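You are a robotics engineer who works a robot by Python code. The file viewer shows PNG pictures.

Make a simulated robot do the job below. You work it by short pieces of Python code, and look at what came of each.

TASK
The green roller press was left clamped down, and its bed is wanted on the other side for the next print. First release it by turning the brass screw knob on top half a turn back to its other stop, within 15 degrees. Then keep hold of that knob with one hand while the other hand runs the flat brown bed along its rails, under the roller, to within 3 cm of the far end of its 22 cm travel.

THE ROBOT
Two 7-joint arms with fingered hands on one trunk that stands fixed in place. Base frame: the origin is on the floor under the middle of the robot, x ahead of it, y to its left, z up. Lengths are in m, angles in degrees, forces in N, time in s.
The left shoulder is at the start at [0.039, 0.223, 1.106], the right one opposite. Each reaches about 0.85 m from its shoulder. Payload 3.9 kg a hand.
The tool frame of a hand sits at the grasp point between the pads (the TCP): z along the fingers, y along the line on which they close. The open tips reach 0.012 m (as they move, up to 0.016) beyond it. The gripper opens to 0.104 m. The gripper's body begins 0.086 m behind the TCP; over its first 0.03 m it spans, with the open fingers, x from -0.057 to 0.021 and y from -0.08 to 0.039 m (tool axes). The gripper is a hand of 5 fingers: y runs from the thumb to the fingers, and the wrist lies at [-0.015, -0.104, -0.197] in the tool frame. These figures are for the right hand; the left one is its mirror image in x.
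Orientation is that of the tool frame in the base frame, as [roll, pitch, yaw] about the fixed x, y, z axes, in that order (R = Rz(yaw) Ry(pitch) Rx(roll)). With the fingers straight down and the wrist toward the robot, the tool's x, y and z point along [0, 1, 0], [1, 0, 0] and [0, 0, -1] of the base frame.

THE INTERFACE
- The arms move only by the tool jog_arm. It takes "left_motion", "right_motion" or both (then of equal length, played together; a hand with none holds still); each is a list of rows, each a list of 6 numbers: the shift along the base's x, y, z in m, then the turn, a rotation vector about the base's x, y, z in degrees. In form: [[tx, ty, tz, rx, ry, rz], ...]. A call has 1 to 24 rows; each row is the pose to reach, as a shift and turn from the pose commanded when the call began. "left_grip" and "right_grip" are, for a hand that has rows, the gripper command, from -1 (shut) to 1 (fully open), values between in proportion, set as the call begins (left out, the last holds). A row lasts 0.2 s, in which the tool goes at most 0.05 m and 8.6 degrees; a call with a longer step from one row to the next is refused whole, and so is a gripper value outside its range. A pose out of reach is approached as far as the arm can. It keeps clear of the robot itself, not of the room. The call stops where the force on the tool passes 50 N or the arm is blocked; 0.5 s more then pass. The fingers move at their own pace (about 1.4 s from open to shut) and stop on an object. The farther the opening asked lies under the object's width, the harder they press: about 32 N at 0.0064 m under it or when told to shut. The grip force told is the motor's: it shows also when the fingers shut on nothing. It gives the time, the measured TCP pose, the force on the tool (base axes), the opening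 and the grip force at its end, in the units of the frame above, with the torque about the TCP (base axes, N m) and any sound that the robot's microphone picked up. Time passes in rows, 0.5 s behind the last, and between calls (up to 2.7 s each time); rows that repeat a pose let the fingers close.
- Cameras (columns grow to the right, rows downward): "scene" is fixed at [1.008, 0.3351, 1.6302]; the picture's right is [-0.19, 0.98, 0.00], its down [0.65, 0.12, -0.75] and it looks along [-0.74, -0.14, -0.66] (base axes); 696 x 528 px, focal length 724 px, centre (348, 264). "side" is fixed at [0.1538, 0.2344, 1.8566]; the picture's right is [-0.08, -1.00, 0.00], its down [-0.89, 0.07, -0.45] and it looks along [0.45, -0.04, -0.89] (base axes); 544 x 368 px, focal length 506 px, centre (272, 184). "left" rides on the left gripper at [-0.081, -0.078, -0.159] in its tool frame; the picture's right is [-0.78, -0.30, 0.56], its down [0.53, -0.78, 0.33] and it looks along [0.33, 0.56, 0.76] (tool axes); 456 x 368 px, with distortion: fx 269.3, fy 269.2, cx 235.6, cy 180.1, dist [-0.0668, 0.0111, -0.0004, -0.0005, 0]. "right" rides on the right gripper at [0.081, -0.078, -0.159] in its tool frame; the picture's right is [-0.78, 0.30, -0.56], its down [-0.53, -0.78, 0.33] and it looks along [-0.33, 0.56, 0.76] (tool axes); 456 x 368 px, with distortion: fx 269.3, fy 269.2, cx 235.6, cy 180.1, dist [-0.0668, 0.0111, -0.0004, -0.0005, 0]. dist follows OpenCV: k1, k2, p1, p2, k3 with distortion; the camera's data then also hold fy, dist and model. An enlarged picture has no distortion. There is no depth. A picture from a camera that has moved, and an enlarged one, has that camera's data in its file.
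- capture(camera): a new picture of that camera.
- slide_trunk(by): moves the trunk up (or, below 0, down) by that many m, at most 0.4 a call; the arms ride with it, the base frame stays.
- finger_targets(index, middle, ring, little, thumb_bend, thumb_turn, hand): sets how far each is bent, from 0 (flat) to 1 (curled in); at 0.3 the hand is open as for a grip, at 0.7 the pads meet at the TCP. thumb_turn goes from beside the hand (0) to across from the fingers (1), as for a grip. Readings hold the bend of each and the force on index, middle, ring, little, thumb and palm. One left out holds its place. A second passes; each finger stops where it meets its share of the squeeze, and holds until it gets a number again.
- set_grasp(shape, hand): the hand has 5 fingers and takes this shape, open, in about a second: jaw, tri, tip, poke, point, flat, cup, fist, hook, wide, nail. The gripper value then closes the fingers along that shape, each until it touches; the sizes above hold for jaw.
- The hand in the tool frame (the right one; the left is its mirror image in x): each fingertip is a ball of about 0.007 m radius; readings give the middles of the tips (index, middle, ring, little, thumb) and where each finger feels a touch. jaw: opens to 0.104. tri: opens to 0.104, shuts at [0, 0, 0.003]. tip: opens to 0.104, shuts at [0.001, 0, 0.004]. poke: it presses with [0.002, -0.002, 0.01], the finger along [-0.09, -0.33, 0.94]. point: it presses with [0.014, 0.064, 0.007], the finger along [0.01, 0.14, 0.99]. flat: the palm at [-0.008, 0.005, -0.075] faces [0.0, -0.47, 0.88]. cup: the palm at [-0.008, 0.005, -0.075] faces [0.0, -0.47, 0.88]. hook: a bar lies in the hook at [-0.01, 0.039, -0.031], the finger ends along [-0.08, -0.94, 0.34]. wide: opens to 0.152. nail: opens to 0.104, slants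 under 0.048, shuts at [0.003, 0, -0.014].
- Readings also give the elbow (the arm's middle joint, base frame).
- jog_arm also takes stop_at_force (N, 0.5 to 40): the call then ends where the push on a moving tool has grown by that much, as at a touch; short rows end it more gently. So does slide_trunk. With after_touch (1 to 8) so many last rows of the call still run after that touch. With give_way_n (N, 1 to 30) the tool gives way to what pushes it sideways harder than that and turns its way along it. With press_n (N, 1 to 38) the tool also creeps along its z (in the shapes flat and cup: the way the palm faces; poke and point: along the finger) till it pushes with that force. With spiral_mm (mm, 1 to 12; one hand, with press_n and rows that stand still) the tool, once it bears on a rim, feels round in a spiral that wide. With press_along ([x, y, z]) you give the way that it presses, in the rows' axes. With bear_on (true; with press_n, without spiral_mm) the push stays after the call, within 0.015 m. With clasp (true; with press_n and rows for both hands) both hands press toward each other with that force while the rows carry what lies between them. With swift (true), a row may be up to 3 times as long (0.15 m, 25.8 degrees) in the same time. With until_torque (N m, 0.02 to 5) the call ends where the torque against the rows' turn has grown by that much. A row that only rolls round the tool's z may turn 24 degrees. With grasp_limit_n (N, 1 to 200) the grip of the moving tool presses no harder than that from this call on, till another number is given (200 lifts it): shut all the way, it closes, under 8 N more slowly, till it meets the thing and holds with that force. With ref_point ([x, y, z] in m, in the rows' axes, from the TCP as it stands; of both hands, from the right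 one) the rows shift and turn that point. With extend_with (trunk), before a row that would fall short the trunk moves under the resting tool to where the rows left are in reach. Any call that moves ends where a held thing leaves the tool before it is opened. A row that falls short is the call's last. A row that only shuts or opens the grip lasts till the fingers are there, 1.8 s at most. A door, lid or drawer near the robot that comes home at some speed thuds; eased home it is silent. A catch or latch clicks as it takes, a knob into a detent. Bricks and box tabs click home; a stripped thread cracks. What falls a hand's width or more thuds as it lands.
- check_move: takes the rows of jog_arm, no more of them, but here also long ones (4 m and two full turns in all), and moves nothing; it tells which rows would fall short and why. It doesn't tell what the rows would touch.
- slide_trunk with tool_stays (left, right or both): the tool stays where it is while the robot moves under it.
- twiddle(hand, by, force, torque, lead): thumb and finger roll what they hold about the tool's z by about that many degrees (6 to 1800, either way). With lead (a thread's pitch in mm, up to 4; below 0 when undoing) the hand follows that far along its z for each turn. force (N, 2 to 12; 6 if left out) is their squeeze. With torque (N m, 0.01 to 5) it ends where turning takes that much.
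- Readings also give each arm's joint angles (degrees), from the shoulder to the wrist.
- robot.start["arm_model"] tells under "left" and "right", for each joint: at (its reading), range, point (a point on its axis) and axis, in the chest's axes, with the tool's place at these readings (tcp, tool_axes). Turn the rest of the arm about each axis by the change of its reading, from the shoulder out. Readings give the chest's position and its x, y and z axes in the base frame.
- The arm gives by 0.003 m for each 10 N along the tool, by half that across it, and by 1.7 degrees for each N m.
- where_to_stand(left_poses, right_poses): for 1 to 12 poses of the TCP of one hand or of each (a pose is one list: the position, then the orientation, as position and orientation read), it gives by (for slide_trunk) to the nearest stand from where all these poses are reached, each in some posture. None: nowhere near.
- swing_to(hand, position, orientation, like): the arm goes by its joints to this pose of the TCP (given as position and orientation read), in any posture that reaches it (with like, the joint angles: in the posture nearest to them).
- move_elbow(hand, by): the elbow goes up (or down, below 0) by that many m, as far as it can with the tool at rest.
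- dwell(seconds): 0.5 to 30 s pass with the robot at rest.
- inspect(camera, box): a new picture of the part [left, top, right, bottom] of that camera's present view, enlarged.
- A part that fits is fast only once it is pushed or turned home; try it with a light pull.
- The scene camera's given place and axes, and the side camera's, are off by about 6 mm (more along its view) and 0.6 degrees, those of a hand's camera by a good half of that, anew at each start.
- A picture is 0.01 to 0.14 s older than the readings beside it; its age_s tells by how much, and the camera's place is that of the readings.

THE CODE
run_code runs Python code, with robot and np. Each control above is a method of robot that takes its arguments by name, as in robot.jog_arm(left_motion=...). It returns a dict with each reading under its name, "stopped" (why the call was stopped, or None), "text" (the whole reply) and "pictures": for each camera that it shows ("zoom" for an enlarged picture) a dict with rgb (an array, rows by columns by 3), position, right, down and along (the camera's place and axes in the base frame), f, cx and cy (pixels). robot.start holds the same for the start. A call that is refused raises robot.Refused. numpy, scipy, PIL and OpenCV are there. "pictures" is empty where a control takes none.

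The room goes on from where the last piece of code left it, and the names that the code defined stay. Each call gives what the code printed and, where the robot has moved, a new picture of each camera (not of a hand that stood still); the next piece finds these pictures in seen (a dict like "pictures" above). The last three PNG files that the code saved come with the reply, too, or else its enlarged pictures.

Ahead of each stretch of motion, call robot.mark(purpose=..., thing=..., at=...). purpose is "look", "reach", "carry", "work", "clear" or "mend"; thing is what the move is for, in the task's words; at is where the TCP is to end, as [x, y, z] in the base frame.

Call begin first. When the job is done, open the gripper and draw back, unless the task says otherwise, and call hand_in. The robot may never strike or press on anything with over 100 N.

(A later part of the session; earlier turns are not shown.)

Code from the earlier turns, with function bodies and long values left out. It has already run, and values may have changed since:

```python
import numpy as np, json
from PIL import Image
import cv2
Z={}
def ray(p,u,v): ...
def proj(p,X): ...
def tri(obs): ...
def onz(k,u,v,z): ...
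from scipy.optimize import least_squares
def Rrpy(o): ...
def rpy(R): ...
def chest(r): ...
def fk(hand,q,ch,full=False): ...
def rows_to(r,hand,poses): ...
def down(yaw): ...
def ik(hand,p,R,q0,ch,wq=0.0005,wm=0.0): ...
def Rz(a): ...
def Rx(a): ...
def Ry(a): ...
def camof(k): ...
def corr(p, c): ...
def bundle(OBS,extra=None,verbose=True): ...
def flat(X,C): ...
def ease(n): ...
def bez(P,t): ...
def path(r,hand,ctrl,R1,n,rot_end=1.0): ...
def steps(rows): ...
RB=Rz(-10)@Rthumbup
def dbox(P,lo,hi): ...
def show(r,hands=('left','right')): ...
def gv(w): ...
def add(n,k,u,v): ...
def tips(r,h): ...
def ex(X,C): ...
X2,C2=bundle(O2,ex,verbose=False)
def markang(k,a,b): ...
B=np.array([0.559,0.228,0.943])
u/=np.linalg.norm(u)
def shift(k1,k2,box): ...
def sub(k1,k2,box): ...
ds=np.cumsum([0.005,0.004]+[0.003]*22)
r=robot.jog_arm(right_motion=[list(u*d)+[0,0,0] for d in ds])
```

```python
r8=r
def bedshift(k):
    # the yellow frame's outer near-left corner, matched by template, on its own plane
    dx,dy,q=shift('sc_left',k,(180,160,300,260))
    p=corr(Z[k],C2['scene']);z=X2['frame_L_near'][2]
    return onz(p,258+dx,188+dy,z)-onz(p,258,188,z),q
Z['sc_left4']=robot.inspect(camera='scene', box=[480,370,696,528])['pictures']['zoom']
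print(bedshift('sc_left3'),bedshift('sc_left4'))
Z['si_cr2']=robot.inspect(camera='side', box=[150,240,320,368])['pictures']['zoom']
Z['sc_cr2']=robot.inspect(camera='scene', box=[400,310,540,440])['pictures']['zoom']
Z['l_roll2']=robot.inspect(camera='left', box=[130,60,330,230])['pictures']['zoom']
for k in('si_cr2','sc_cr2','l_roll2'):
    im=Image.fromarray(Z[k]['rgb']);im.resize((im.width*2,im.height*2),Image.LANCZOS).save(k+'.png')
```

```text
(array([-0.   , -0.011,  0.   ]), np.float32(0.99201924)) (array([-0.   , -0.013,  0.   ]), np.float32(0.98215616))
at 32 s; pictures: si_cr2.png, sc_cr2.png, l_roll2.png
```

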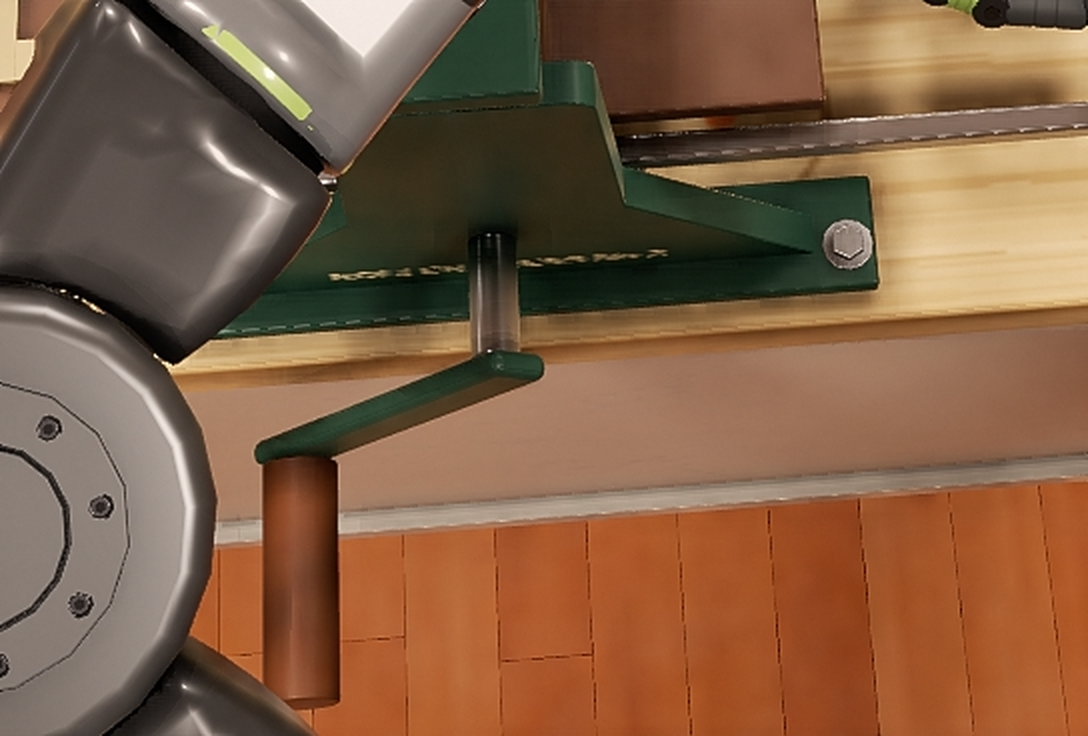

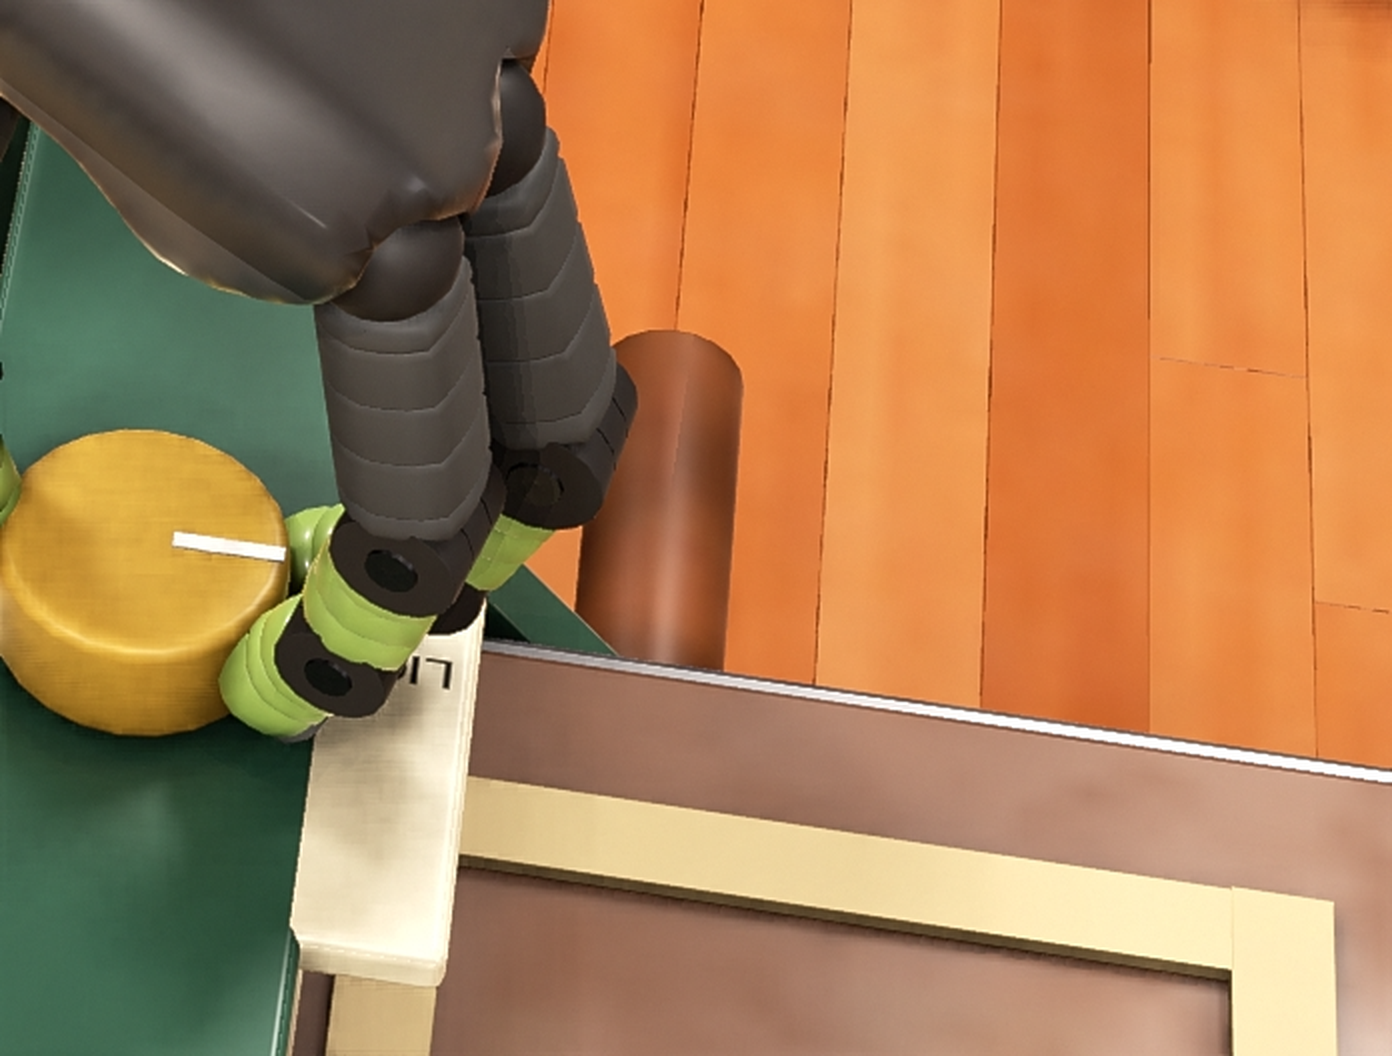

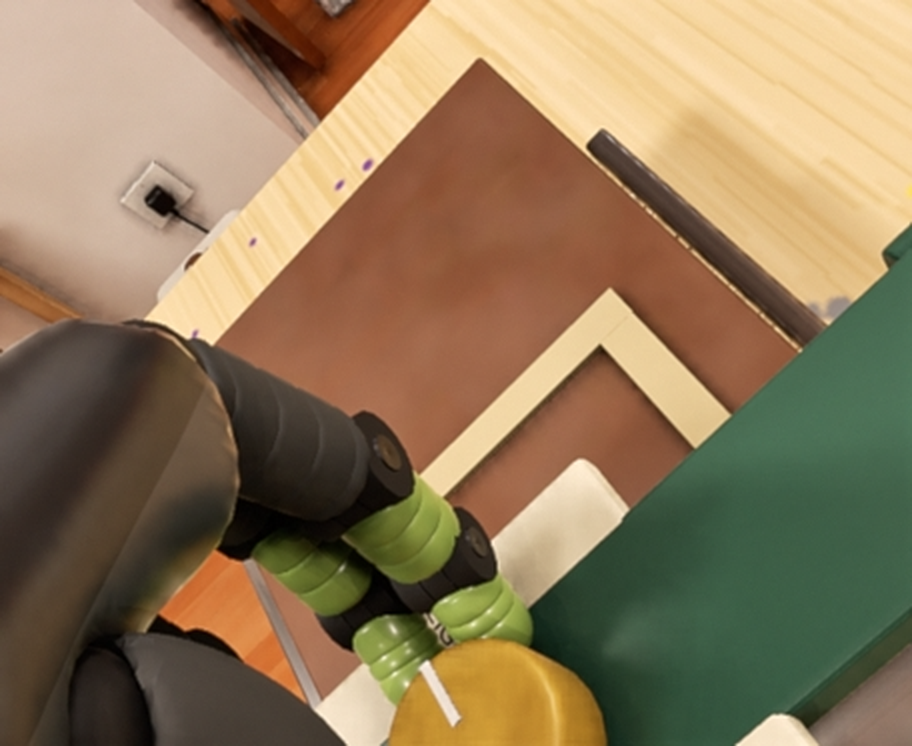

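```python
np.set_printoptions(precision=4,suppress=True,linewidth=200)
def cp(k): return corr(Z[k],C2[camof(k)])
def onx(k,u,v,x):
    o,d=ray(cp(k),u,v);return o+d*(x-o[0])/d[0]
def ony(k,u,v,y):
    o,d=ray(cp(k),u,v);return o+d*(y-o[1])/d[1]
hub=tri([(cp('si_cr'),493/2,243/2),(cp('l_crank'),199,180)]);print('shaft at frame',hub)
e0=tri([(cp('si_cr'),530/2,697/2),(cp('l_crank'),318,352)]);print('end0',e0)
e1=tri([(cp('si_cr2'),302/2,703/2),(cp('sc_cr2'),672/2,385/2)]);print('end1',e1)
print(onx('si_cr',530/2,697/2,e1[0][0]))
print('frame right edge now',onz(cp('sc_cr2'),330/2,1000/2,0.9526))
# roller silhouette from the right camera: tangent rays in the y-z plane
L=[]
for k,pts in (('r_roll',[(400,343),(400,563)]),('r_b2',[(400,367),(400,528)])):
    for uu,vv in pts:
        o,d=ray(cp(k),uu/2,vv/2);L.append((o[1:],d[1:]/np.linalg.norm(d[1:])))
def f(x): return [abs(d[0]*(x[1]-o[1])-d[1]*(x[0]-o[0]))-x[2] for o,d in L]+[(x[0]-0.3016)]
s=least_squares(f,[0.30,0.985,0.028]);print('roller y,z,r',s.x,s.fun)
```

```text
shaft at frame (array([0.436 , 0.302 , 0.8956]), [0.0007, 0.0007])
end0 (array([0.3024, 0.301 , 0.8011]), [0.0003, 0.0003])
end1 (array([0.3018, 0.3753, 0.8329]), [0.0, 0.0])
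[0.3018 0.3005 0.808 ]
frame right edge now [0.5283 0.3304 0.9526]
roller y,z,r [0.3016 0.9802 0.0251] [-0.0005  0.0012  0.0005 -0.0012 -0.    ]
at 32 s; pictures: none, as the robot has not moved
```

```python
B2=np.array([0.559,0.231,0.9435])
robot.mark(purpose='mend',thing='flat brown bed',at=B2.tolist())
p0=np.array(r['right_position'])
fr=[0,0.02,0.12,0.32,0.57,0.8,0.94,1.0]
Rp=[(np.array([p0[0]+(B2[0]-p0[0])*min(1,(i+1)/3),p0[1]+(B2[1]-p0[1])*t,p0[2]+(B2[2]-p0[2])*min(1,(i+1)/3)]),RB) for i,t in enumerate(fr)]
r=robot.jog_arm(right_motion=rows_to(r,'right',Rp),right_grip=gv(0.036))
show(r,['right'])
if r['stopped'] is None and np.linalg.norm(r['right_wrist_force'])<4:
    r=robot.jog_arm(right_motion=[[0]*6],right_grip=-1)
    show(r,['right']);r9=r
    robot.mark(purpose='work',thing='flat brown bed',at=(B2+0.207*u).tolist())
    ds=np.cumsum([0.001,0.003,0.004,0.004,0.003]+[0.002]*14)
    r=robot.jog_arm(right_motion=[list(u*d)+[0,0,0] for d in ds],press_n=16,press_along=[0,0,1])
    print(ds[-1]);show(r)
```

```text
t 33.9 stopped None
  right_position [0.5569, 0.2295, 0.9436]
  right_orientation [-90.3, 0.0, -9.8]
  right_wrist_force [-0.5, -0.1, -1.2]
  right_moment [0.02, 0.01, 0.0]
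  right_width 0.0354
  right_gripper_force 0.1
  right_shape jaw
  right_bend [0.56, 0.56, 0.56, 0.56, 0.56, 1.0]
  right_finger forces [0.0, 0.1, 0.1, 0.0, 0.0, 0.0]
  right_fingertips [[0.0055, 0.0245, 0.0036], [-0.0112, 0.0254, 0.0038], [-0.0279, 0.0253, 0.0003], [-0.0418, 0.0281, -0.0134], [-0.0005, -0.0262, 0.003]]
  right_joint angles [90.6, 4.7, -91.7, 70.2, -74.4, 35.9, -25.3]
  right_elbow [0.3657, -0.2285, 1.0718]
  right joints allow a turn about the tool's z of [60.0, -20.0]
  trunk travel left (down, up) [-0.223, 0.168]
  chest position [0.0015, 0.0018, 1.1073]
  chest axes [[0.9946, -0.0002, -0.1042], [0.0001, 1.0, -0.0009], [0.1042, 0.0009, 0.9946]]
t 36.2 stopped None
  right_position [0.5579, 0.2299, 0.9432]
  right_orientation [-90.5, -0.6, -9.4]
  right_wrist_force [-1.9, 1.8, -4.1]
  right_mean force [-0.22, -0.05, -0.44]
  right_moment [-0.07, -0.33, 0.07]
  right_width 0.0028
  right_gripper_force 32.7
  right_shape jaw
  right_bend [0.69, 0.68, 0.69, 0.7, 0.67, 1.0]
  right_finger forces [17.3, 10.1, 4.9, 5.0, 29.4, 0.1]
  right_fingertips [[0.0075, 0.009, 0.0035], [-0.0103, 0.0089, 0.004], [-0.0278, 0.009, 0.0002], [-0.0429, 0.0099, -0.0115], [0.001, -0.0101, 0.0022]]
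  right_touch [[0.0065, 0.0054, 0.0036], [-0.0094, 0.005, 0.0038], [-0.0281, 0.0053, -0.0002], [-0.0431, 0.005, -0.0114], [0.0012, -0.005, 0.0018]]
  right_joint angles [90.7, 4.7, -92.0, 70.4, -74.8, 35.7, -25.2]
  right_elbow [0.3667, -0.2282, 1.0742]
  right joints allow a turn about the tool's z of [60.0, -20.0]
  trunk travel left (down, up) [-0.223, 0.168]
  chest position [0.0018, 0.0013, 1.1074]
  chest axes [[0.9945, -0.0001, -0.105], [0.0, 1.0, -0.001], [0.105, 0.001, 0.9945]]
0.043000000000000024
t 40.4 stopped None
  left_position [0.5555, 0.3014, 1.0699]
  left_orientation [-180.0, 0.0, 169.3]
  left_wrist_force [-0.3, -6.3, 2.4]
  left_moment [-0.07, -0.01, -0.12]
  left_width 0.0229
  left_gripper_force 31.6
  left_shape tri
  left_bend [0.61, 0.61, 1.0, 1.0, 0.56, 1.0]
  left_finger forces [19.2, 15.2, 0.0, 0.0, 33.4, 0.0]
  left_fingertips [[-0.0086, 0.0174, 0.0042], [0.007, 0.0188, 0.0035], [0.0248, -0.0045, -0.0654], [0.0367, -0.0049, -0.0708], [0.0003, -0.0231, 0.0025]]
  left_touch [[-0.0061, 0.0159, 0.0037], [0.0066, 0.0151, 0.0044], None, None, [-0.0003, -0.0197, 0.0018]]
  left_joint angles [-52.0, 146.8, 69.7, 80.7, 82.9, -111.5, 115.4]
  left_elbow [0.2847, 0.3859, 1.2495]
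  right_position [0.556, 0.2065, 0.9458]
  right_orientation [-89.7, -1.0, -9.6]
  right_wrist_force [6.5, 38.1, -16.3]
  right_moment [0.02, -0.5, -0.28]
  right_width 0.0012
  right_gripper_force 32.1
  right_shape jaw
  right_bend [0.65, 0.64, 0.66, 0.67, 0.68, 1.0]
  right_finger forces [16.2, 9.3, 5.2, 7.0, 21.4, 0.0]
  right_fingertips [[0.0053, 0.0109, 0.0047], [-0.0116, 0.0131, 0.006], [-0.0289, 0.0116, -0.0001], [-0.0453, 0.0098, -0.0118], [0.0001, -0.0068, 0.0018]]
  right_touch [[0.0054, 0.0063, 0.0048], [-0.0109, 0.0072, 0.0059], [-0.0278, 0.0074, 0.0007], [-0.0428, 0.0073, -0.0107], [-0.0001, -0.0032, 0.0024]]
  right_joint angles [90.8, 10.5, -92.1, 77.0, -75.9, 34.3, -24.2]
  right_elbow [0.3651, -0.2622, 1.0758]
  right joints allow a turn about the tool's z of [80.0, -20.0]
  trunk travel left (down, up) [-0.223, 0.168]
  chest position [0.0057, 0.0079, 1.1078]
  chest axes [[0.9943, -0.0004, -0.1069], [-0.0004, 1.0, -0.0073], [0.1069, 0.0073, 0.9942]]
at 40 s; pictures: scene, right, side
```

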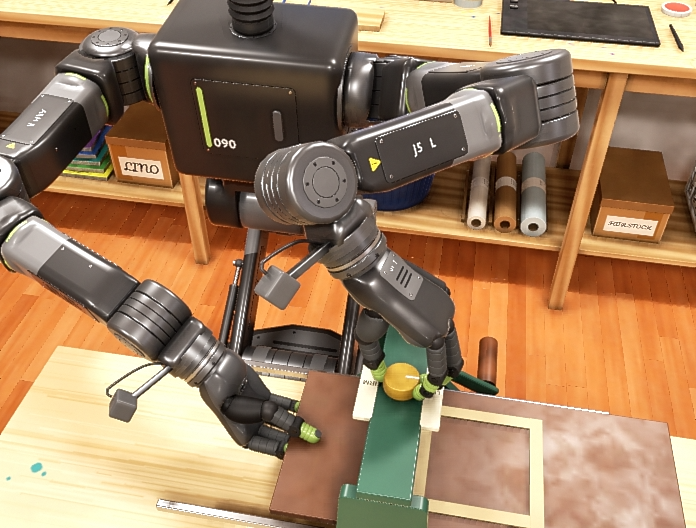

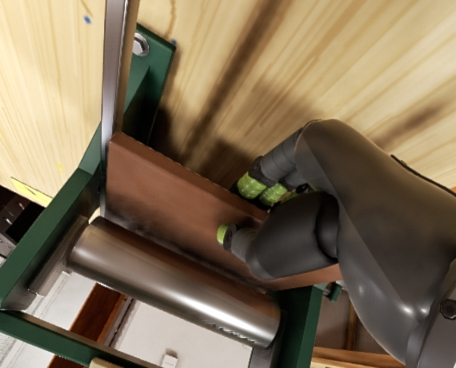

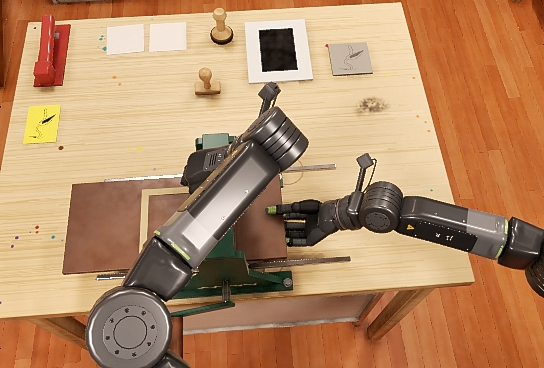

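```python
r10=r
Z['sc_left5']=robot.inspect(camera='scene', box=[480,370,696,528])['pictures']['zoom']
print(bedshift('sc_left5'))
robot.mark(purpose='work',thing='flat brown bed',at=(B2+0.207*u).tolist())
r=robot.finger_targets(thumb_bend=0.9,hand='right')
show(r,['right'])
Z['sc_left6']=robot.inspect(camera='scene', box=[480,370,696,528])['pictures']['zoom']
print(bedshift('sc_left6'))
```

```text
(array([-0.0001, -0.02  ,  0.    ]), np.float32(0.9808406))
t 41.3 stopped None
  right_position [0.5564, 0.1959, 0.9434]
  right_orientation [-90.2, -0.6, -9.8]
  right_wrist_force [0.8, 20.6, -17.5]
  right_mean force [2.29, 26.57, -17.22]
  right_moment [0.0, -0.31, -0.16]
  right_width 0.0053
  right_gripper_force 20.9
  right_shape fingers
  right_bend [0.68, 0.67, 0.68, 0.69, 0.68, 1.0]
  right_finger forces [13.0, 7.7, 3.6, 5.2, 12.2, 0.0]
  right_fingertips [[0.005, 0.0089, 0.0039], [-0.0108, 0.0096, 0.0059], [-0.028, 0.0099, -0.0005], [-0.0439, 0.0095, -0.0108], [-0.0014, -0.0104, 0.003]]
  right_touch [[0.0052, 0.0058, 0.0039], [-0.0107, 0.0049, 0.0055], [-0.0281, 0.0052, 0.0001], [-0.0437, 0.0052, -0.0115], [-0.0019, -0.0054, 0.0036]]
  right_joint angles [90.7, 11.2, -92.0, 77.3, -75.5, 35.1, -24.6]
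  right_elbow [0.3614, -0.2686, 1.0746]
  trunk travel left (down, up) [-0.223, 0.168]
  chest position [0.0042, 0.0051, 1.1082]
  chest axes [[0.9943, -0.0009, -0.1063], [0.0004, 1.0, -0.0048], [0.1063, 0.0048, 0.9943]]
(array([-0.0001, -0.02  ,  0.    ]), np.float32(0.98244274))
at 41 s; pictures: scene, right, side, 087_zoom.png, 089_zoom.png
```

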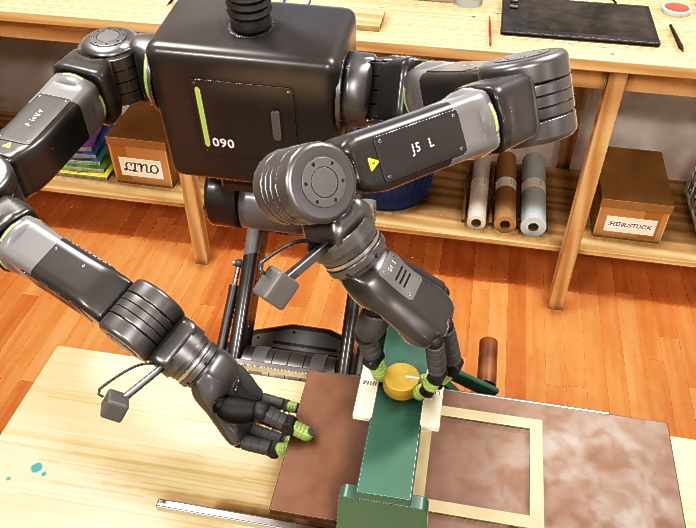

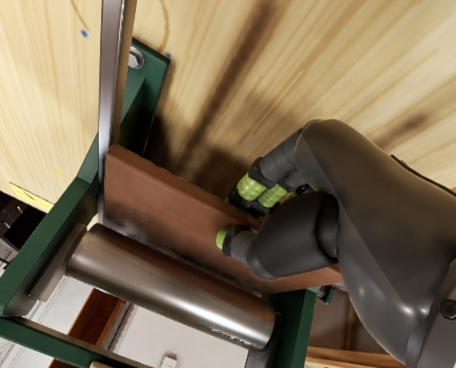

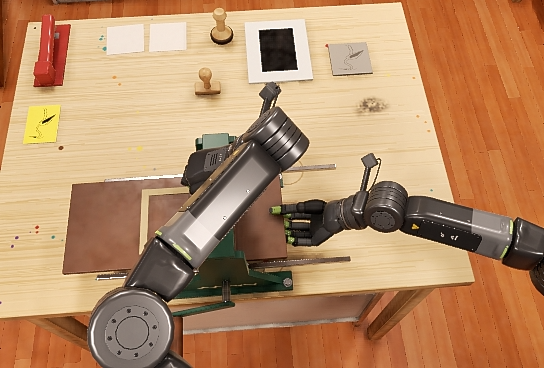

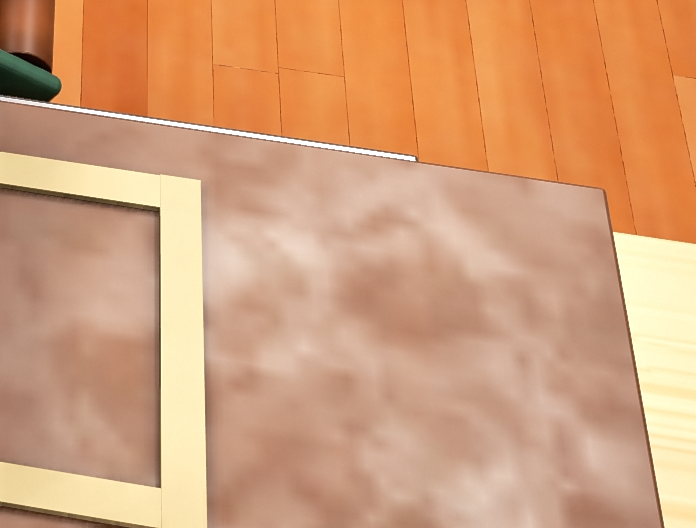

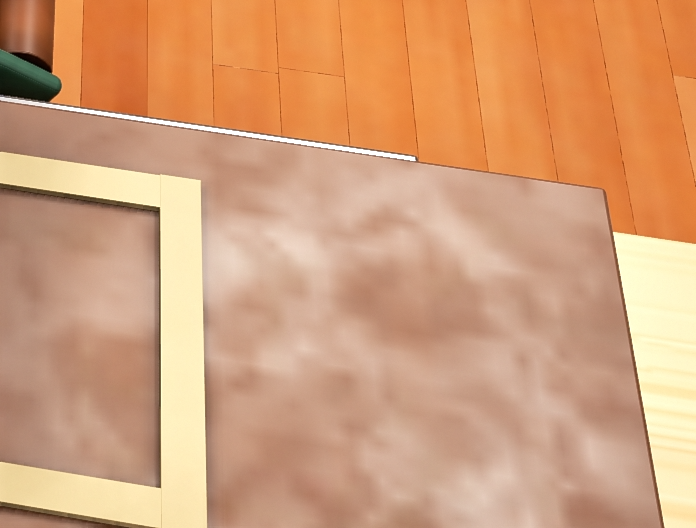

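```python
r11=r
B3=np.array([0.559,0.228,0.943])
robot.mark(purpose='mend',thing='flat brown bed',at=B3.tolist())
r=robot.jog_arm(right_motion=[[0,0.005,-0.002,0,0,0],[0,0.011,-0.003,0,0,0],[0,0.016,-0.003,0,0,0]],right_grip=gv(0.034))
show(r,['right'])
if r['stopped'] is None and np.linalg.norm(r['right_wrist_force'])<5:
    Rp=path(r,'right',[B3],Ry(-6)@RB,4)
    r=robot.jog_arm(right_motion=rows_to(r,'right',Rp))
    print(r['stopped'],r['right_position'],r['right_wrist_force'],r['right_finger forces'])
    r=robot.jog_arm(right_motion=[[0]*6],right_grip=-1)
    show(r,['right']);r12=r
    robot.mark(purpose='work',thing='flat brown bed',at=(B3+0.2*u).tolist())
    ds=np.cumsum([0.001,0.002,0.003,0.004]);ro=[4,9,14,17]
    r=robot.jog_arm(right_motion=[list(u*d)+[0,a,0] for d,a in zip(ds,ro)])
    show(r,['right'])
```

```text
t 42.5 stopped None
  right_position [0.558, 0.2033, 0.9464]
  right_orientation [-90.0, -0.2, -10.0]
  right_wrist_force [0.2, 0.2, 0.5]
  right_moment [0.01, 0.0, 0.02]
  right_width 0.0357
  right_gripper_force 0.0
  right_shape jaw
  right_bend [0.55, 0.56, 0.56, 0.58, 0.58, 1.0]
  right_finger forces [0.0, 0.0, 0.0, 0.0, 0.0, 0.0]
  right_fingertips [[0.0059, 0.0273, 0.003], [-0.0108, 0.0259, 0.0031], [-0.0285, 0.026, 0.0001], [-0.0417, 0.0258, -0.0118], [0.0001, -0.0245, 0.0028]]
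  right_joint angles [90.5, 9.1, -91.5, 74.5, -74.9, 35.8, -25.1]
  right_elbow [0.3643, -0.2541, 1.0719]
  right joints allow a turn about the tool's z of [70.0, -20.0]
  trunk travel left (down, up) [-0.223, 0.168]
  chest position [0.0026, 0.0009, 1.1077]
  chest axes [[0.9945, -0.0006, -0.1044], [0.0005, 1.0, -0.0006], [0.1044, 0.0005, 0.9945]]
None [0.5607, 0.2259, 0.9427] [-0.1, -0.9, -0.1] [0.1, 0.0, 0.0, 0.1, 0.1, 0.0]
t 46.2 stopped None
  right_position [0.559, 0.2263, 0.941]
  right_orientation [-88.8, -5.7, -10.0]
  right_wrist_force [-1.3, -0.6, -0.4]
  right_mean force [0.14, -0.31, -0.1]
  right_moment [-0.04, -0.02, -0.01]
  right_width 0.0075
  right_gripper_force 28.0
  right_shape jaw
  right_bend [0.68, 0.69, 0.7, 0.71, 0.65, 1.0]
  right_finger forces [0.0, 2.1, 0.6, 0.1, 2.1, 0.0]
  right_fingertips [[0.0056, 0.0116, 0.004], [-0.0112, 0.0071, 0.0046], [-0.0282, 0.0059, 0.0008], [-0.0429, 0.0071, -0.0117], [-0.0006, -0.014, 0.0033]]
  right_touch [None, [-0.0111, 0.0024, 0.0048], [-0.0273, 0.0004, 0.0011], None, [-0.0005, -0.0071, 0.0029]]
  right_joint angles [90.7, 5.9, -94.0, 73.3, -80.5, 30.7, -23.2]
  right_elbow [0.3695, -0.2342, 1.0726]
  right joints allow a turn about the tool's z of [70.0, -10.0]
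  trunk travel left (down, up) [-0.223, 0.168]
  chest position [0.0028, 0.0013, 1.1076]
  chest axes [[0.9945, -0.0001, -0.1046], [0.0, 1.0, -0.0008], [0.1046, 0.0008, 0.9945]]
t 47.5 stopped None
  right_position [0.5592, 0.2251, 0.9387]
  right_orientation [-91.7, 9.5, -10.0]
  right_wrist_force [4.9, 15.5, 0.0]
  right_moment [-0.01, -0.83, -0.13]
  right_width 0.0032
  right_gripper_force 31.6
  right_shape jaw
  right_bend [0.71, 0.7, 0.67, 0.66, 0.66, 1.0]
  right_finger forces [11.2, 8.0, 10.4, 9.7, 31.9, 0.0]
  right_fingertips [[0.0014, 0.0043, 0.0021], [-0.0104, 0.007, 0.004], [-0.0281, 0.0099, 0.002], [-0.0434, 0.012, -0.0113], [-0.0029, -0.013, 0.0035]]
  right_touch [[0.0012, 0.0008, 0.0024], [-0.01, 0.0033, 0.0039], [-0.0291, 0.0059, 0.0025], [-0.043, 0.0081, -0.0114], [-0.0026, -0.0092, 0.0023]]
  right_joint angles [88.5, 4.2, -87.6, 65.9, -67.7, 43.6, -27.2]
  right_elbow [0.3666, -0.2274, 1.0626]
  right joints allow a turn about the tool's z of [60.0, -30.0]
  trunk travel left (down, up) [-0.223, 0.168]
  chest position [0.0036, 0.0036, 1.107]
  chest axes [[0.9944, 0.0004, -0.1056], [-0.0007, 1.0, -0.0032], [0.1056, 0.0033, 0.9944]]
at 47 s; pictures: scene, right, side
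```

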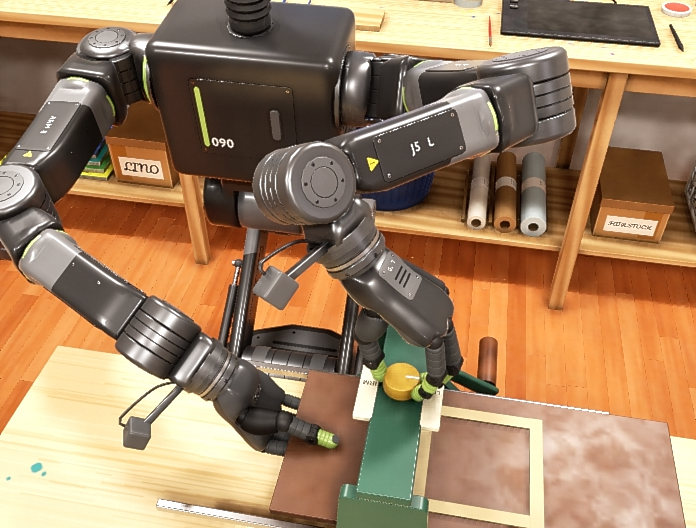

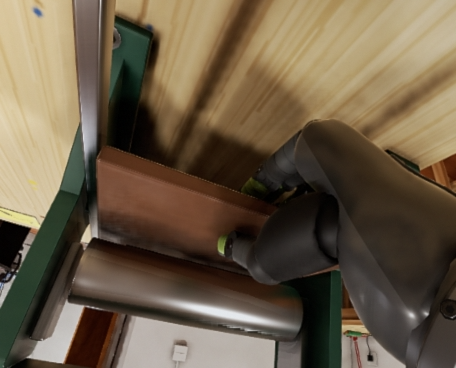

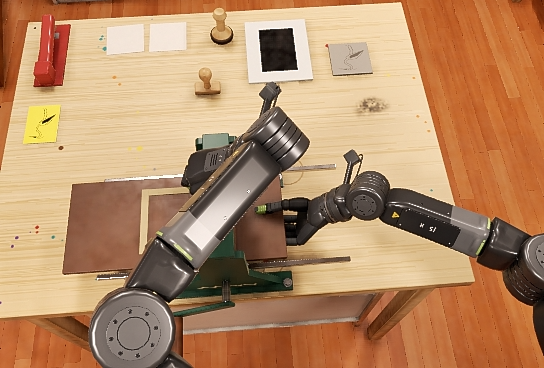

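```python
r13=r
robot.mark(purpose='work',thing='flat brown bed',at=(B3+0.2*u).tolist())
ds=np.cumsum([0.003,0.004,0.003,0.003]+[0.002]*14)
r=robot.jog_arm(right_motion=[list(u*d+np.array([0.001,0,0])*min(1,(i+1)/4))+[0,0,0] for i,d in enumerate(ds)],press_n=12,press_along=[0,0,1])
print(ds[-1]);show(r)
def bedpos():
    Z['sc_t']=robot.inspect(camera='scene', box=[480,370,696,528])['pictures']['zoom']
    # the bed's near-left corner
    dx,dy,q=shift('sc_left','sc_t',(625,185,680,235))
    p=cp('sc_t');z=X2['bed_L_near'][2]
    return onz(p,662+dx,198+dy,z)-onz(p,662,198,z),q
print(bedpos(),bedshift('sc_t'))
```

```text
0.04100000000000002
t 51.6 stopped None
  left_position [0.5533, 0.3018, 1.0713]
  left_orientation [179.9, -0.2, 169.4]
  left_wrist_force [-2.1, -3.9, 2.1]
  left_moment [-0.06, 0.02, -0.03]
  left_width 0.0226
  left_gripper_force 32.4
  left_shape tri
  left_bend [0.61, 0.61, 1.0, 1.0, 0.55, 1.0]
  left_finger forces [16.2, 14.6, 0.1, 0.1, 31.3, 0.0]
  left_fingertips [[-0.0091, 0.0176, 0.0043], [0.0075, 0.0199, 0.0034], [0.0248, -0.0045, -0.0654], [0.0367, -0.0049, -0.0708], [-0.001, -0.0231, 0.002]]
  left_touch [[-0.0075, 0.0153, 0.0042], [0.0059, 0.0153, 0.004], None, None, [-0.0007, -0.0193, 0.0018]]
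  left_joint angles [-51.9, 146.7, 69.4, 80.7, 83.0, -111.5, 115.4]
  left_elbow [0.2868, 0.3874, 1.2499]
  right_position [0.5584, 0.19, 0.9421]
  right_orientation [-92.0, 9.6, -10.2]
  right_wrist_force [3.9, 28.2, -11.4]
  right_moment [-0.02, -0.84, -0.37]
  right_width 0.0017
  right_gripper_force 32.0
  right_shape jaw
  right_bend [0.7, 0.66, 0.64, 0.64, 0.67, 1.0]
  right_finger forces [11.3, 9.2, 9.0, 12.5, 25.5, 0.0]
  right_fingertips [[0.0116, 0.0056, 0.0027], [-0.0111, 0.0101, 0.006], [-0.0281, 0.0126, 0.003], [-0.0431, 0.0151, -0.0097], [-0.0021, -0.0106, 0.002]]
  right_touch [[0.0104, 0.0021, 0.0015], [-0.0102, 0.0055, 0.0053], [-0.029, 0.0088, 0.0036], [-0.0431, 0.0117, -0.0092], [-0.0016, -0.0062, 0.0026]]
  right_joint angles [88.7, 10.7, -87.3, 72.5, -67.8, 44.0, -26.4]
  right_elbow [0.3581, -0.2642, 1.0645]
  right joints allow a turn about the tool's z of [70.0, -70.0]
  trunk travel left (down, up) [-0.223, 0.168]
  chest position [0.0044, 0.0066, 1.1067]
  chest axes [[0.9943, -0.0009, -0.1065], [0.0002, 1.0, -0.0061], [0.1065, 0.006, 0.9943]]
(array([ 0.    , -0.0502,  0.    ]), np.float32(0.88471264)) (array([ 0.0001, -0.0505,  0.    ]), np.float32(0.94907945))
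at 52 s; pictures: scene, right, side, 097_zoom.png
```

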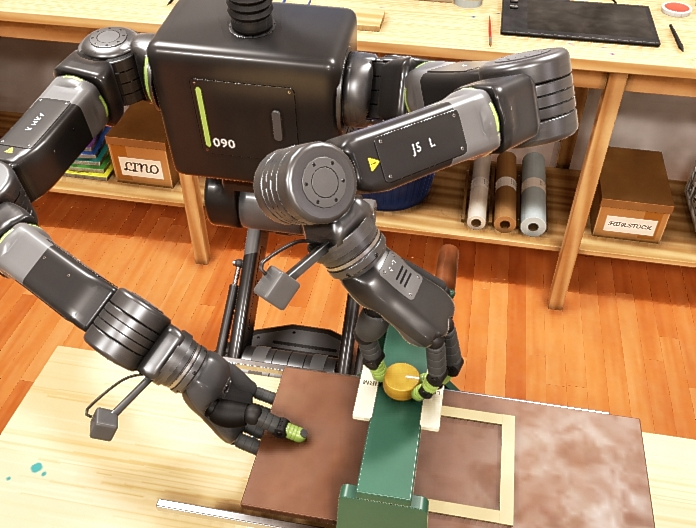

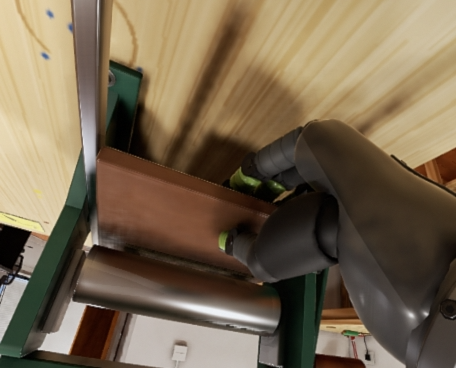

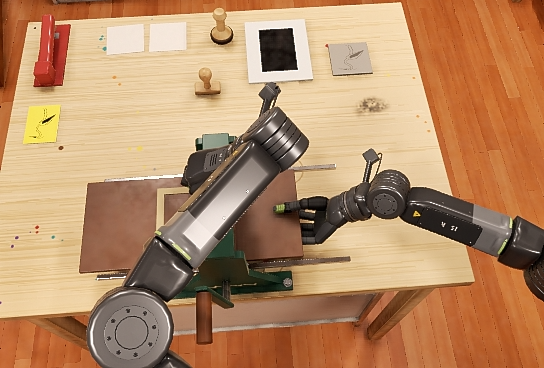

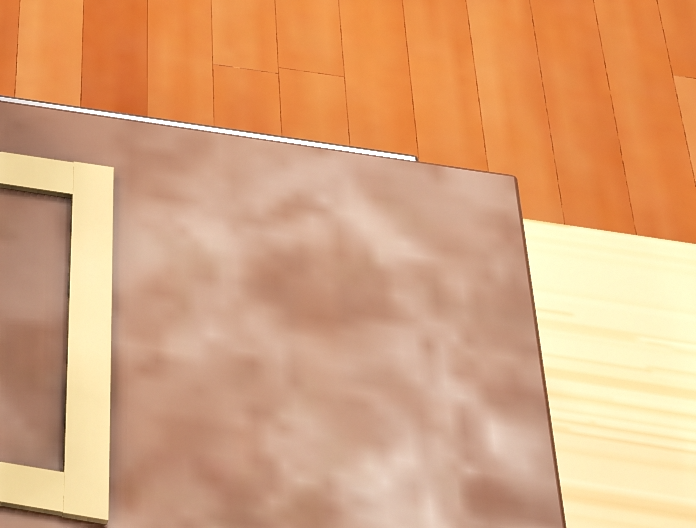

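```python
r14=r
for nm,(uu,vv) in {'0mm':(233,360),'11mm':(198,361),'13mm':(193,360),'50mm':(204,343)}.items():
    p=corr(seen['side'],C2['side']);o,d=ray(p,uu,vv);e=o+d*(0.302-o[0])/d[0];print(nm,e)
e=tri([(corr(seen['side'],C2['side']),204,343),(corr(seen['scene'],C2['scene']),449,251)]);print(e)
hubz=(0.805+e[0][2])/2
for hz in (0.8956,0.91,0.92): print(hz,np.degrees(np.arctan2(e[0][1]-0.3012,hz-e[0][2])),np.hypot(e[0][1]-0.3012,hz-e[0][2]),np.degrees(np.arctan2(0.3753-0.3012,hz-0.8329)),np.hypot(0.3753-0.3012,hz-0.8329))
Z['si_cr3']=robot.inspect(camera='side', box=[150,240,320,368])['pictures']['zoom']
```

```text
0mm [0.302  0.2987 0.822 ]
11mm [0.302  0.3643 0.8424]
13mm [0.302  0.3715 0.8595]
50mm [0.302  0.331  1.0282]
(array([0.3019, 0.3309, 1.029 ]), [0.0001, 0.0001])
0.8956 167.4604711435041 0.13663650890683016 49.76364169072619 0.09706750228578047
0.91 165.99944688974736 0.12261986364331658 43.8633281224012 0.10693558808927928
0.92 164.77203840499558 0.11294284437002271 40.38935068133937 0.11435567323049614
at 52 s; pictures: 099_zoom.png
```

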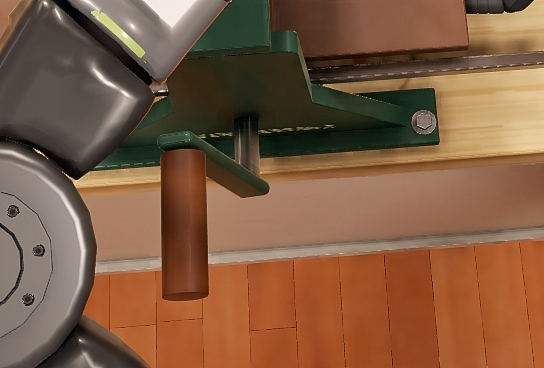

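```python
robot.mark(purpose='work',thing='flat brown bed',at=(B3+0.195*u).tolist())
ds=np.cumsum([3,5,7,7,7,7,7,6,4])/1000
r=robot.jog_arm(right_motion=[list(u*d)+[0,0,0] for d in ds],press_n=12,press_along=[0,0,1])
print(r['stopped'],r['right_position'],r['right_wrist_force'],r['right_finger forces'],r['left_finger forces'],r['left_wrist_force'])
if r['stopped'] is None and sum(r['right_finger forces'])>60:
    ds=np.cumsum([4,5,5,4,4,3,3,3]+[2.2]*11+[2.5,3,3,3,3])/1000
    r=robot.jog_arm(right_motion=[list(u*d)+[0,0,0] for d in ds],press_n=12,press_along=[0,0,1])
    print(ds[-1])
show(r)
Z['sc_t2']=robot.inspect(camera='scene', box=[400,350,696,528])['pictures']['zoom']
```

```text
None [0.5595, 0.1325, 0.9423] [3.5, 21.7, -13.4] [12.5, 9.8, 9.6, 13.0, 26.3, 0.0] [15.7, 14.2, 0.0, 0.0, 31.9, 0.1] [-4.6, -3.4, 3.6]
0.06970000000000003
t 59.4 stopped None
  left_position [0.5544, 0.3001, 1.0717]
  left_orientation [179.8, -0.2, 169.5]
  left_wrist_force [-0.4, 1.0, 2.5]
  left_moment [0.04, 0.0, -0.06]
  left_width 0.022
  left_gripper_force 31.9
  left_shape tri
  left_bend [0.61, 0.61, 1.0, 1.0, 0.56, 1.0]
  left_finger forces [16.9, 13.8, 0.1, 0.1, 28.9, 0.1]
  left_fingertips [[-0.0097, 0.0184, 0.0047], [0.0097, 0.0196, 0.0036], [0.0248, -0.0045, -0.0654], [0.0367, -0.0049, -0.0708], [-0.001, -0.0231, 0.002]]
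  left_touch [[-0.0082, 0.0152, 0.0045], [0.0068, 0.0164, 0.0042], None, None, [-0.0005, -0.0179, 0.0018]]
  left_joint angles [-52.0, 146.4, 69.1, 80.6, 82.8, -111.0, 115.1]
  left_elbow [0.2826, 0.3874, 1.2494]
  right_position [0.5591, 0.0584, 0.9418]
  right_orientation [-92.2, 9.8, -10.1]
  right_wrist_force [-1.2, 10.8, -9.6]
  right_moment [-0.05, -0.81, -0.15]
  right_width 0.0024
  right_gripper_force 32.1
  right_shape jaw
  right_bend [0.71, 0.66, 0.64, 0.63, 0.67, 1.0]
  right_finger forces [12.4, 9.7, 9.2, 12.7, 28.5, 0.0]
  right_fingertips [[0.0117, 0.0063, 0.0018], [-0.0111, 0.0101, 0.006], [-0.0281, 0.0126, 0.003], [-0.0431, 0.0151, -0.0097], [-0.003, -0.01, 0.0026]]
  right_touch [[0.0105, 0.0021, 0.0023], [-0.0111, 0.0054, 0.0055], [-0.0284, 0.0088, 0.0032], [-0.043, 0.0115, -0.0098], [-0.0024, -0.0058, 0.0025]]
  right_joint angles [85.8, 29.4, -82.9, 83.6, -64.1, 50.5, -34.5]
  right_elbow [0.3294, -0.3687, 1.0546]
  right joints allow a turn about the tool's z of [360.0, -80.0]
  trunk travel left (down, up) [-0.223, 0.168]
  chest position [0.0035, 0.0021, 1.1076]
  chest axes [[0.9944, -0.0011, -0.1055], [0.0009, 1.0, -0.0025], [0.1055, 0.0024, 0.9944]]
at 59 s; pictures: scene, right, side, 102_zoom.png
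```

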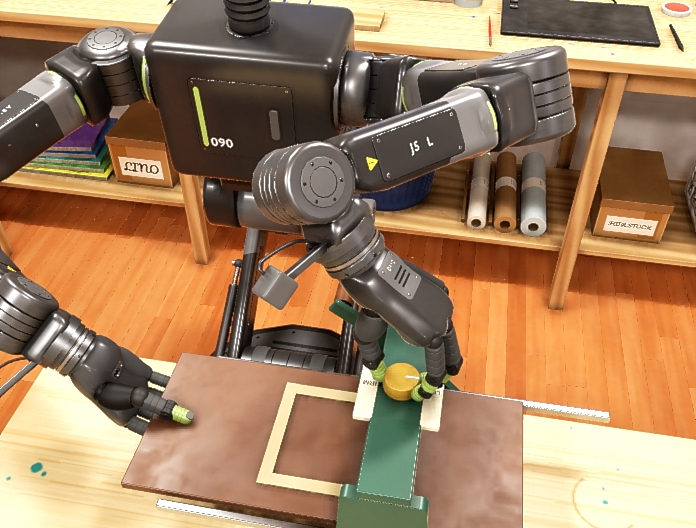

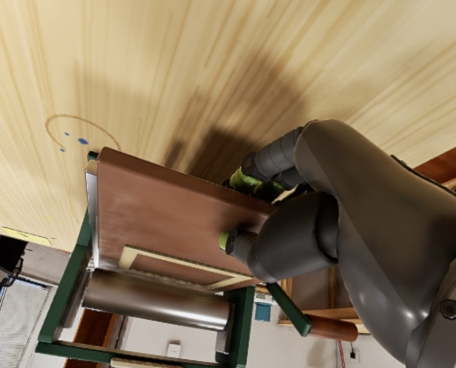

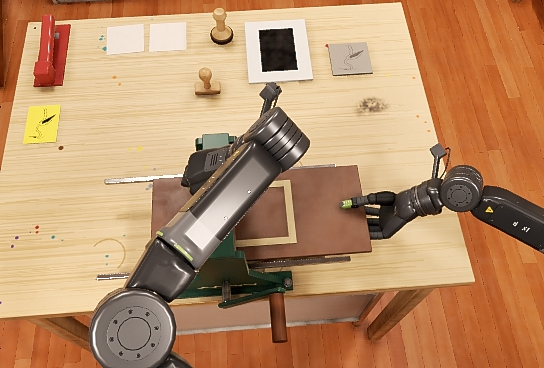

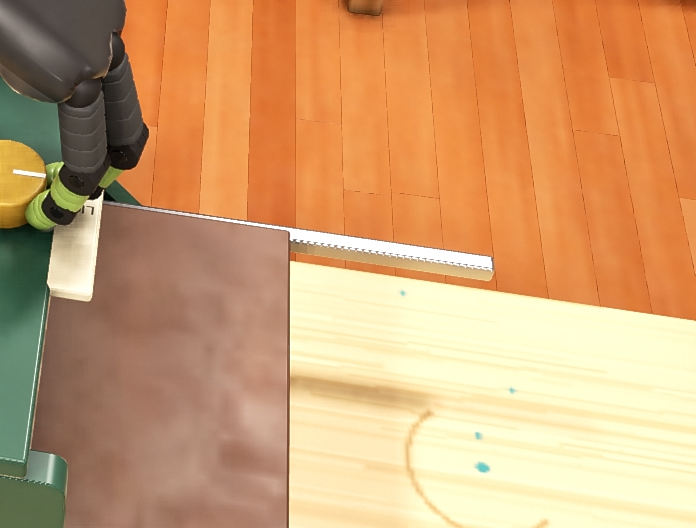

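```python
r15=r
zb=X2['bed_L_near'][2]
c0=onz(cp('sc_left'),662,198,zb);c1=onz(cp('sc_t2'),289,231,zb)
done=(c1-c0)@u;print('travel',done)
rem=0.218-done+0.006
print('to command',rem)
if 0.02<rem<0.055:
    robot.mark(purpose='work',thing='flat brown bed',at=(np.array(r['right_position'])+(0.218-done)*u).tolist())
    w=np.array([3,6,7,7,6,5,4,3,2,1.5]);ds=np.cumsum(w)/w.sum()*rem
    r=robot.jog_arm(right_motion=[list(u*d)+[0,0,0] for d in ds])
    show(r)
    Z['sc_t3']=robot.inspect(camera='scene', box=[400,350,696,528])['pictures']['zoom']
    dx,dy,q=shift('sc_t2','sc_t3',(255,232,325,300));print(dx,dy,q)
```

```text
travel 0.18149590429300516
to command 0.042504095706994836
t 61.7 stopped None
  left_position [0.5545, 0.3004, 1.0717]
  left_orientation [179.9, -0.2, 169.4]
  left_wrist_force [-1.5, -2.7, 4.1]
  left_moment [0.03, 0.01, -0.1]
  left_width 0.022
  left_gripper_force 32.4
  left_shape tri
  left_bend [0.61, 0.61, 1.0, 1.0, 0.56, 1.0]
  left_finger forces [15.4, 12.8, 0.0, 0.0, 30.8, 0.0]
  left_fingertips [[-0.009, 0.0202, 0.004], [0.0097, 0.0196, 0.0036], [0.0248, -0.0045, -0.0654], [0.0367, -0.0049, -0.0708], [-0.001, -0.0231, 0.002]]
  left_touch [[-0.0079, 0.0148, 0.0049], [0.0071, 0.0154, 0.0041], None, None, [-0.001, -0.0177, 0.002]]
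  left_joint angles [-52.0, 146.6, 69.1, 80.5, 83.0, -111.0, 115.0]
  left_elbow [0.2826, 0.3874, 1.2494]
  right_position [0.5603, 0.0209, 0.9424]
  right_orientation [-92.1, 9.7, -10.0]
  right_wrist_force [1.8, 23.2, -12.8]
  right_moment [-0.01, -0.79, -0.3]
  right_width 0.0024
  right_gripper_force 32.1
  right_shape jaw
  right_bend [0.71, 0.66, 0.63, 0.63, 0.67, 1.0]
  right_finger forces [12.5, 9.7, 9.4, 13.2, 27.0, 0.0]
  right_fingertips [[0.0117, 0.0063, 0.0018], [-0.0111, 0.0101, 0.006], [-0.0281, 0.0126, 0.003], [-0.0431, 0.0151, -0.0097], [-0.003, -0.01, 0.0026]]
  right_touch [[0.0099, 0.0026, 0.0022], [-0.0115, 0.0061, 0.0061], [-0.0288, 0.0089, 0.0036], [-0.044, 0.0118, -0.0107], [-0.0018, -0.0064, 0.0019]]
  right_joint angles [84.6, 34.4, -81.1, 85.2, -62.3, 52.9, -37.9]
  right_elbow [0.318, -0.3926, 1.052]
  right joints allow a turn about the tool's z of [360.0, -250.0]
  trunk travel left (down, up) [-0.223, 0.168]
  chest position [0.0038, 0.0048, 1.1066]
  chest axes [[0.9944, 0.0001, -0.1057], [-0.0005, 1.0, -0.0035], [0.1057, 0.0036, 0.9944]]
-79 121 0.829031
at 62 s; pictures: scene, right, side, 105_zoom.png
```

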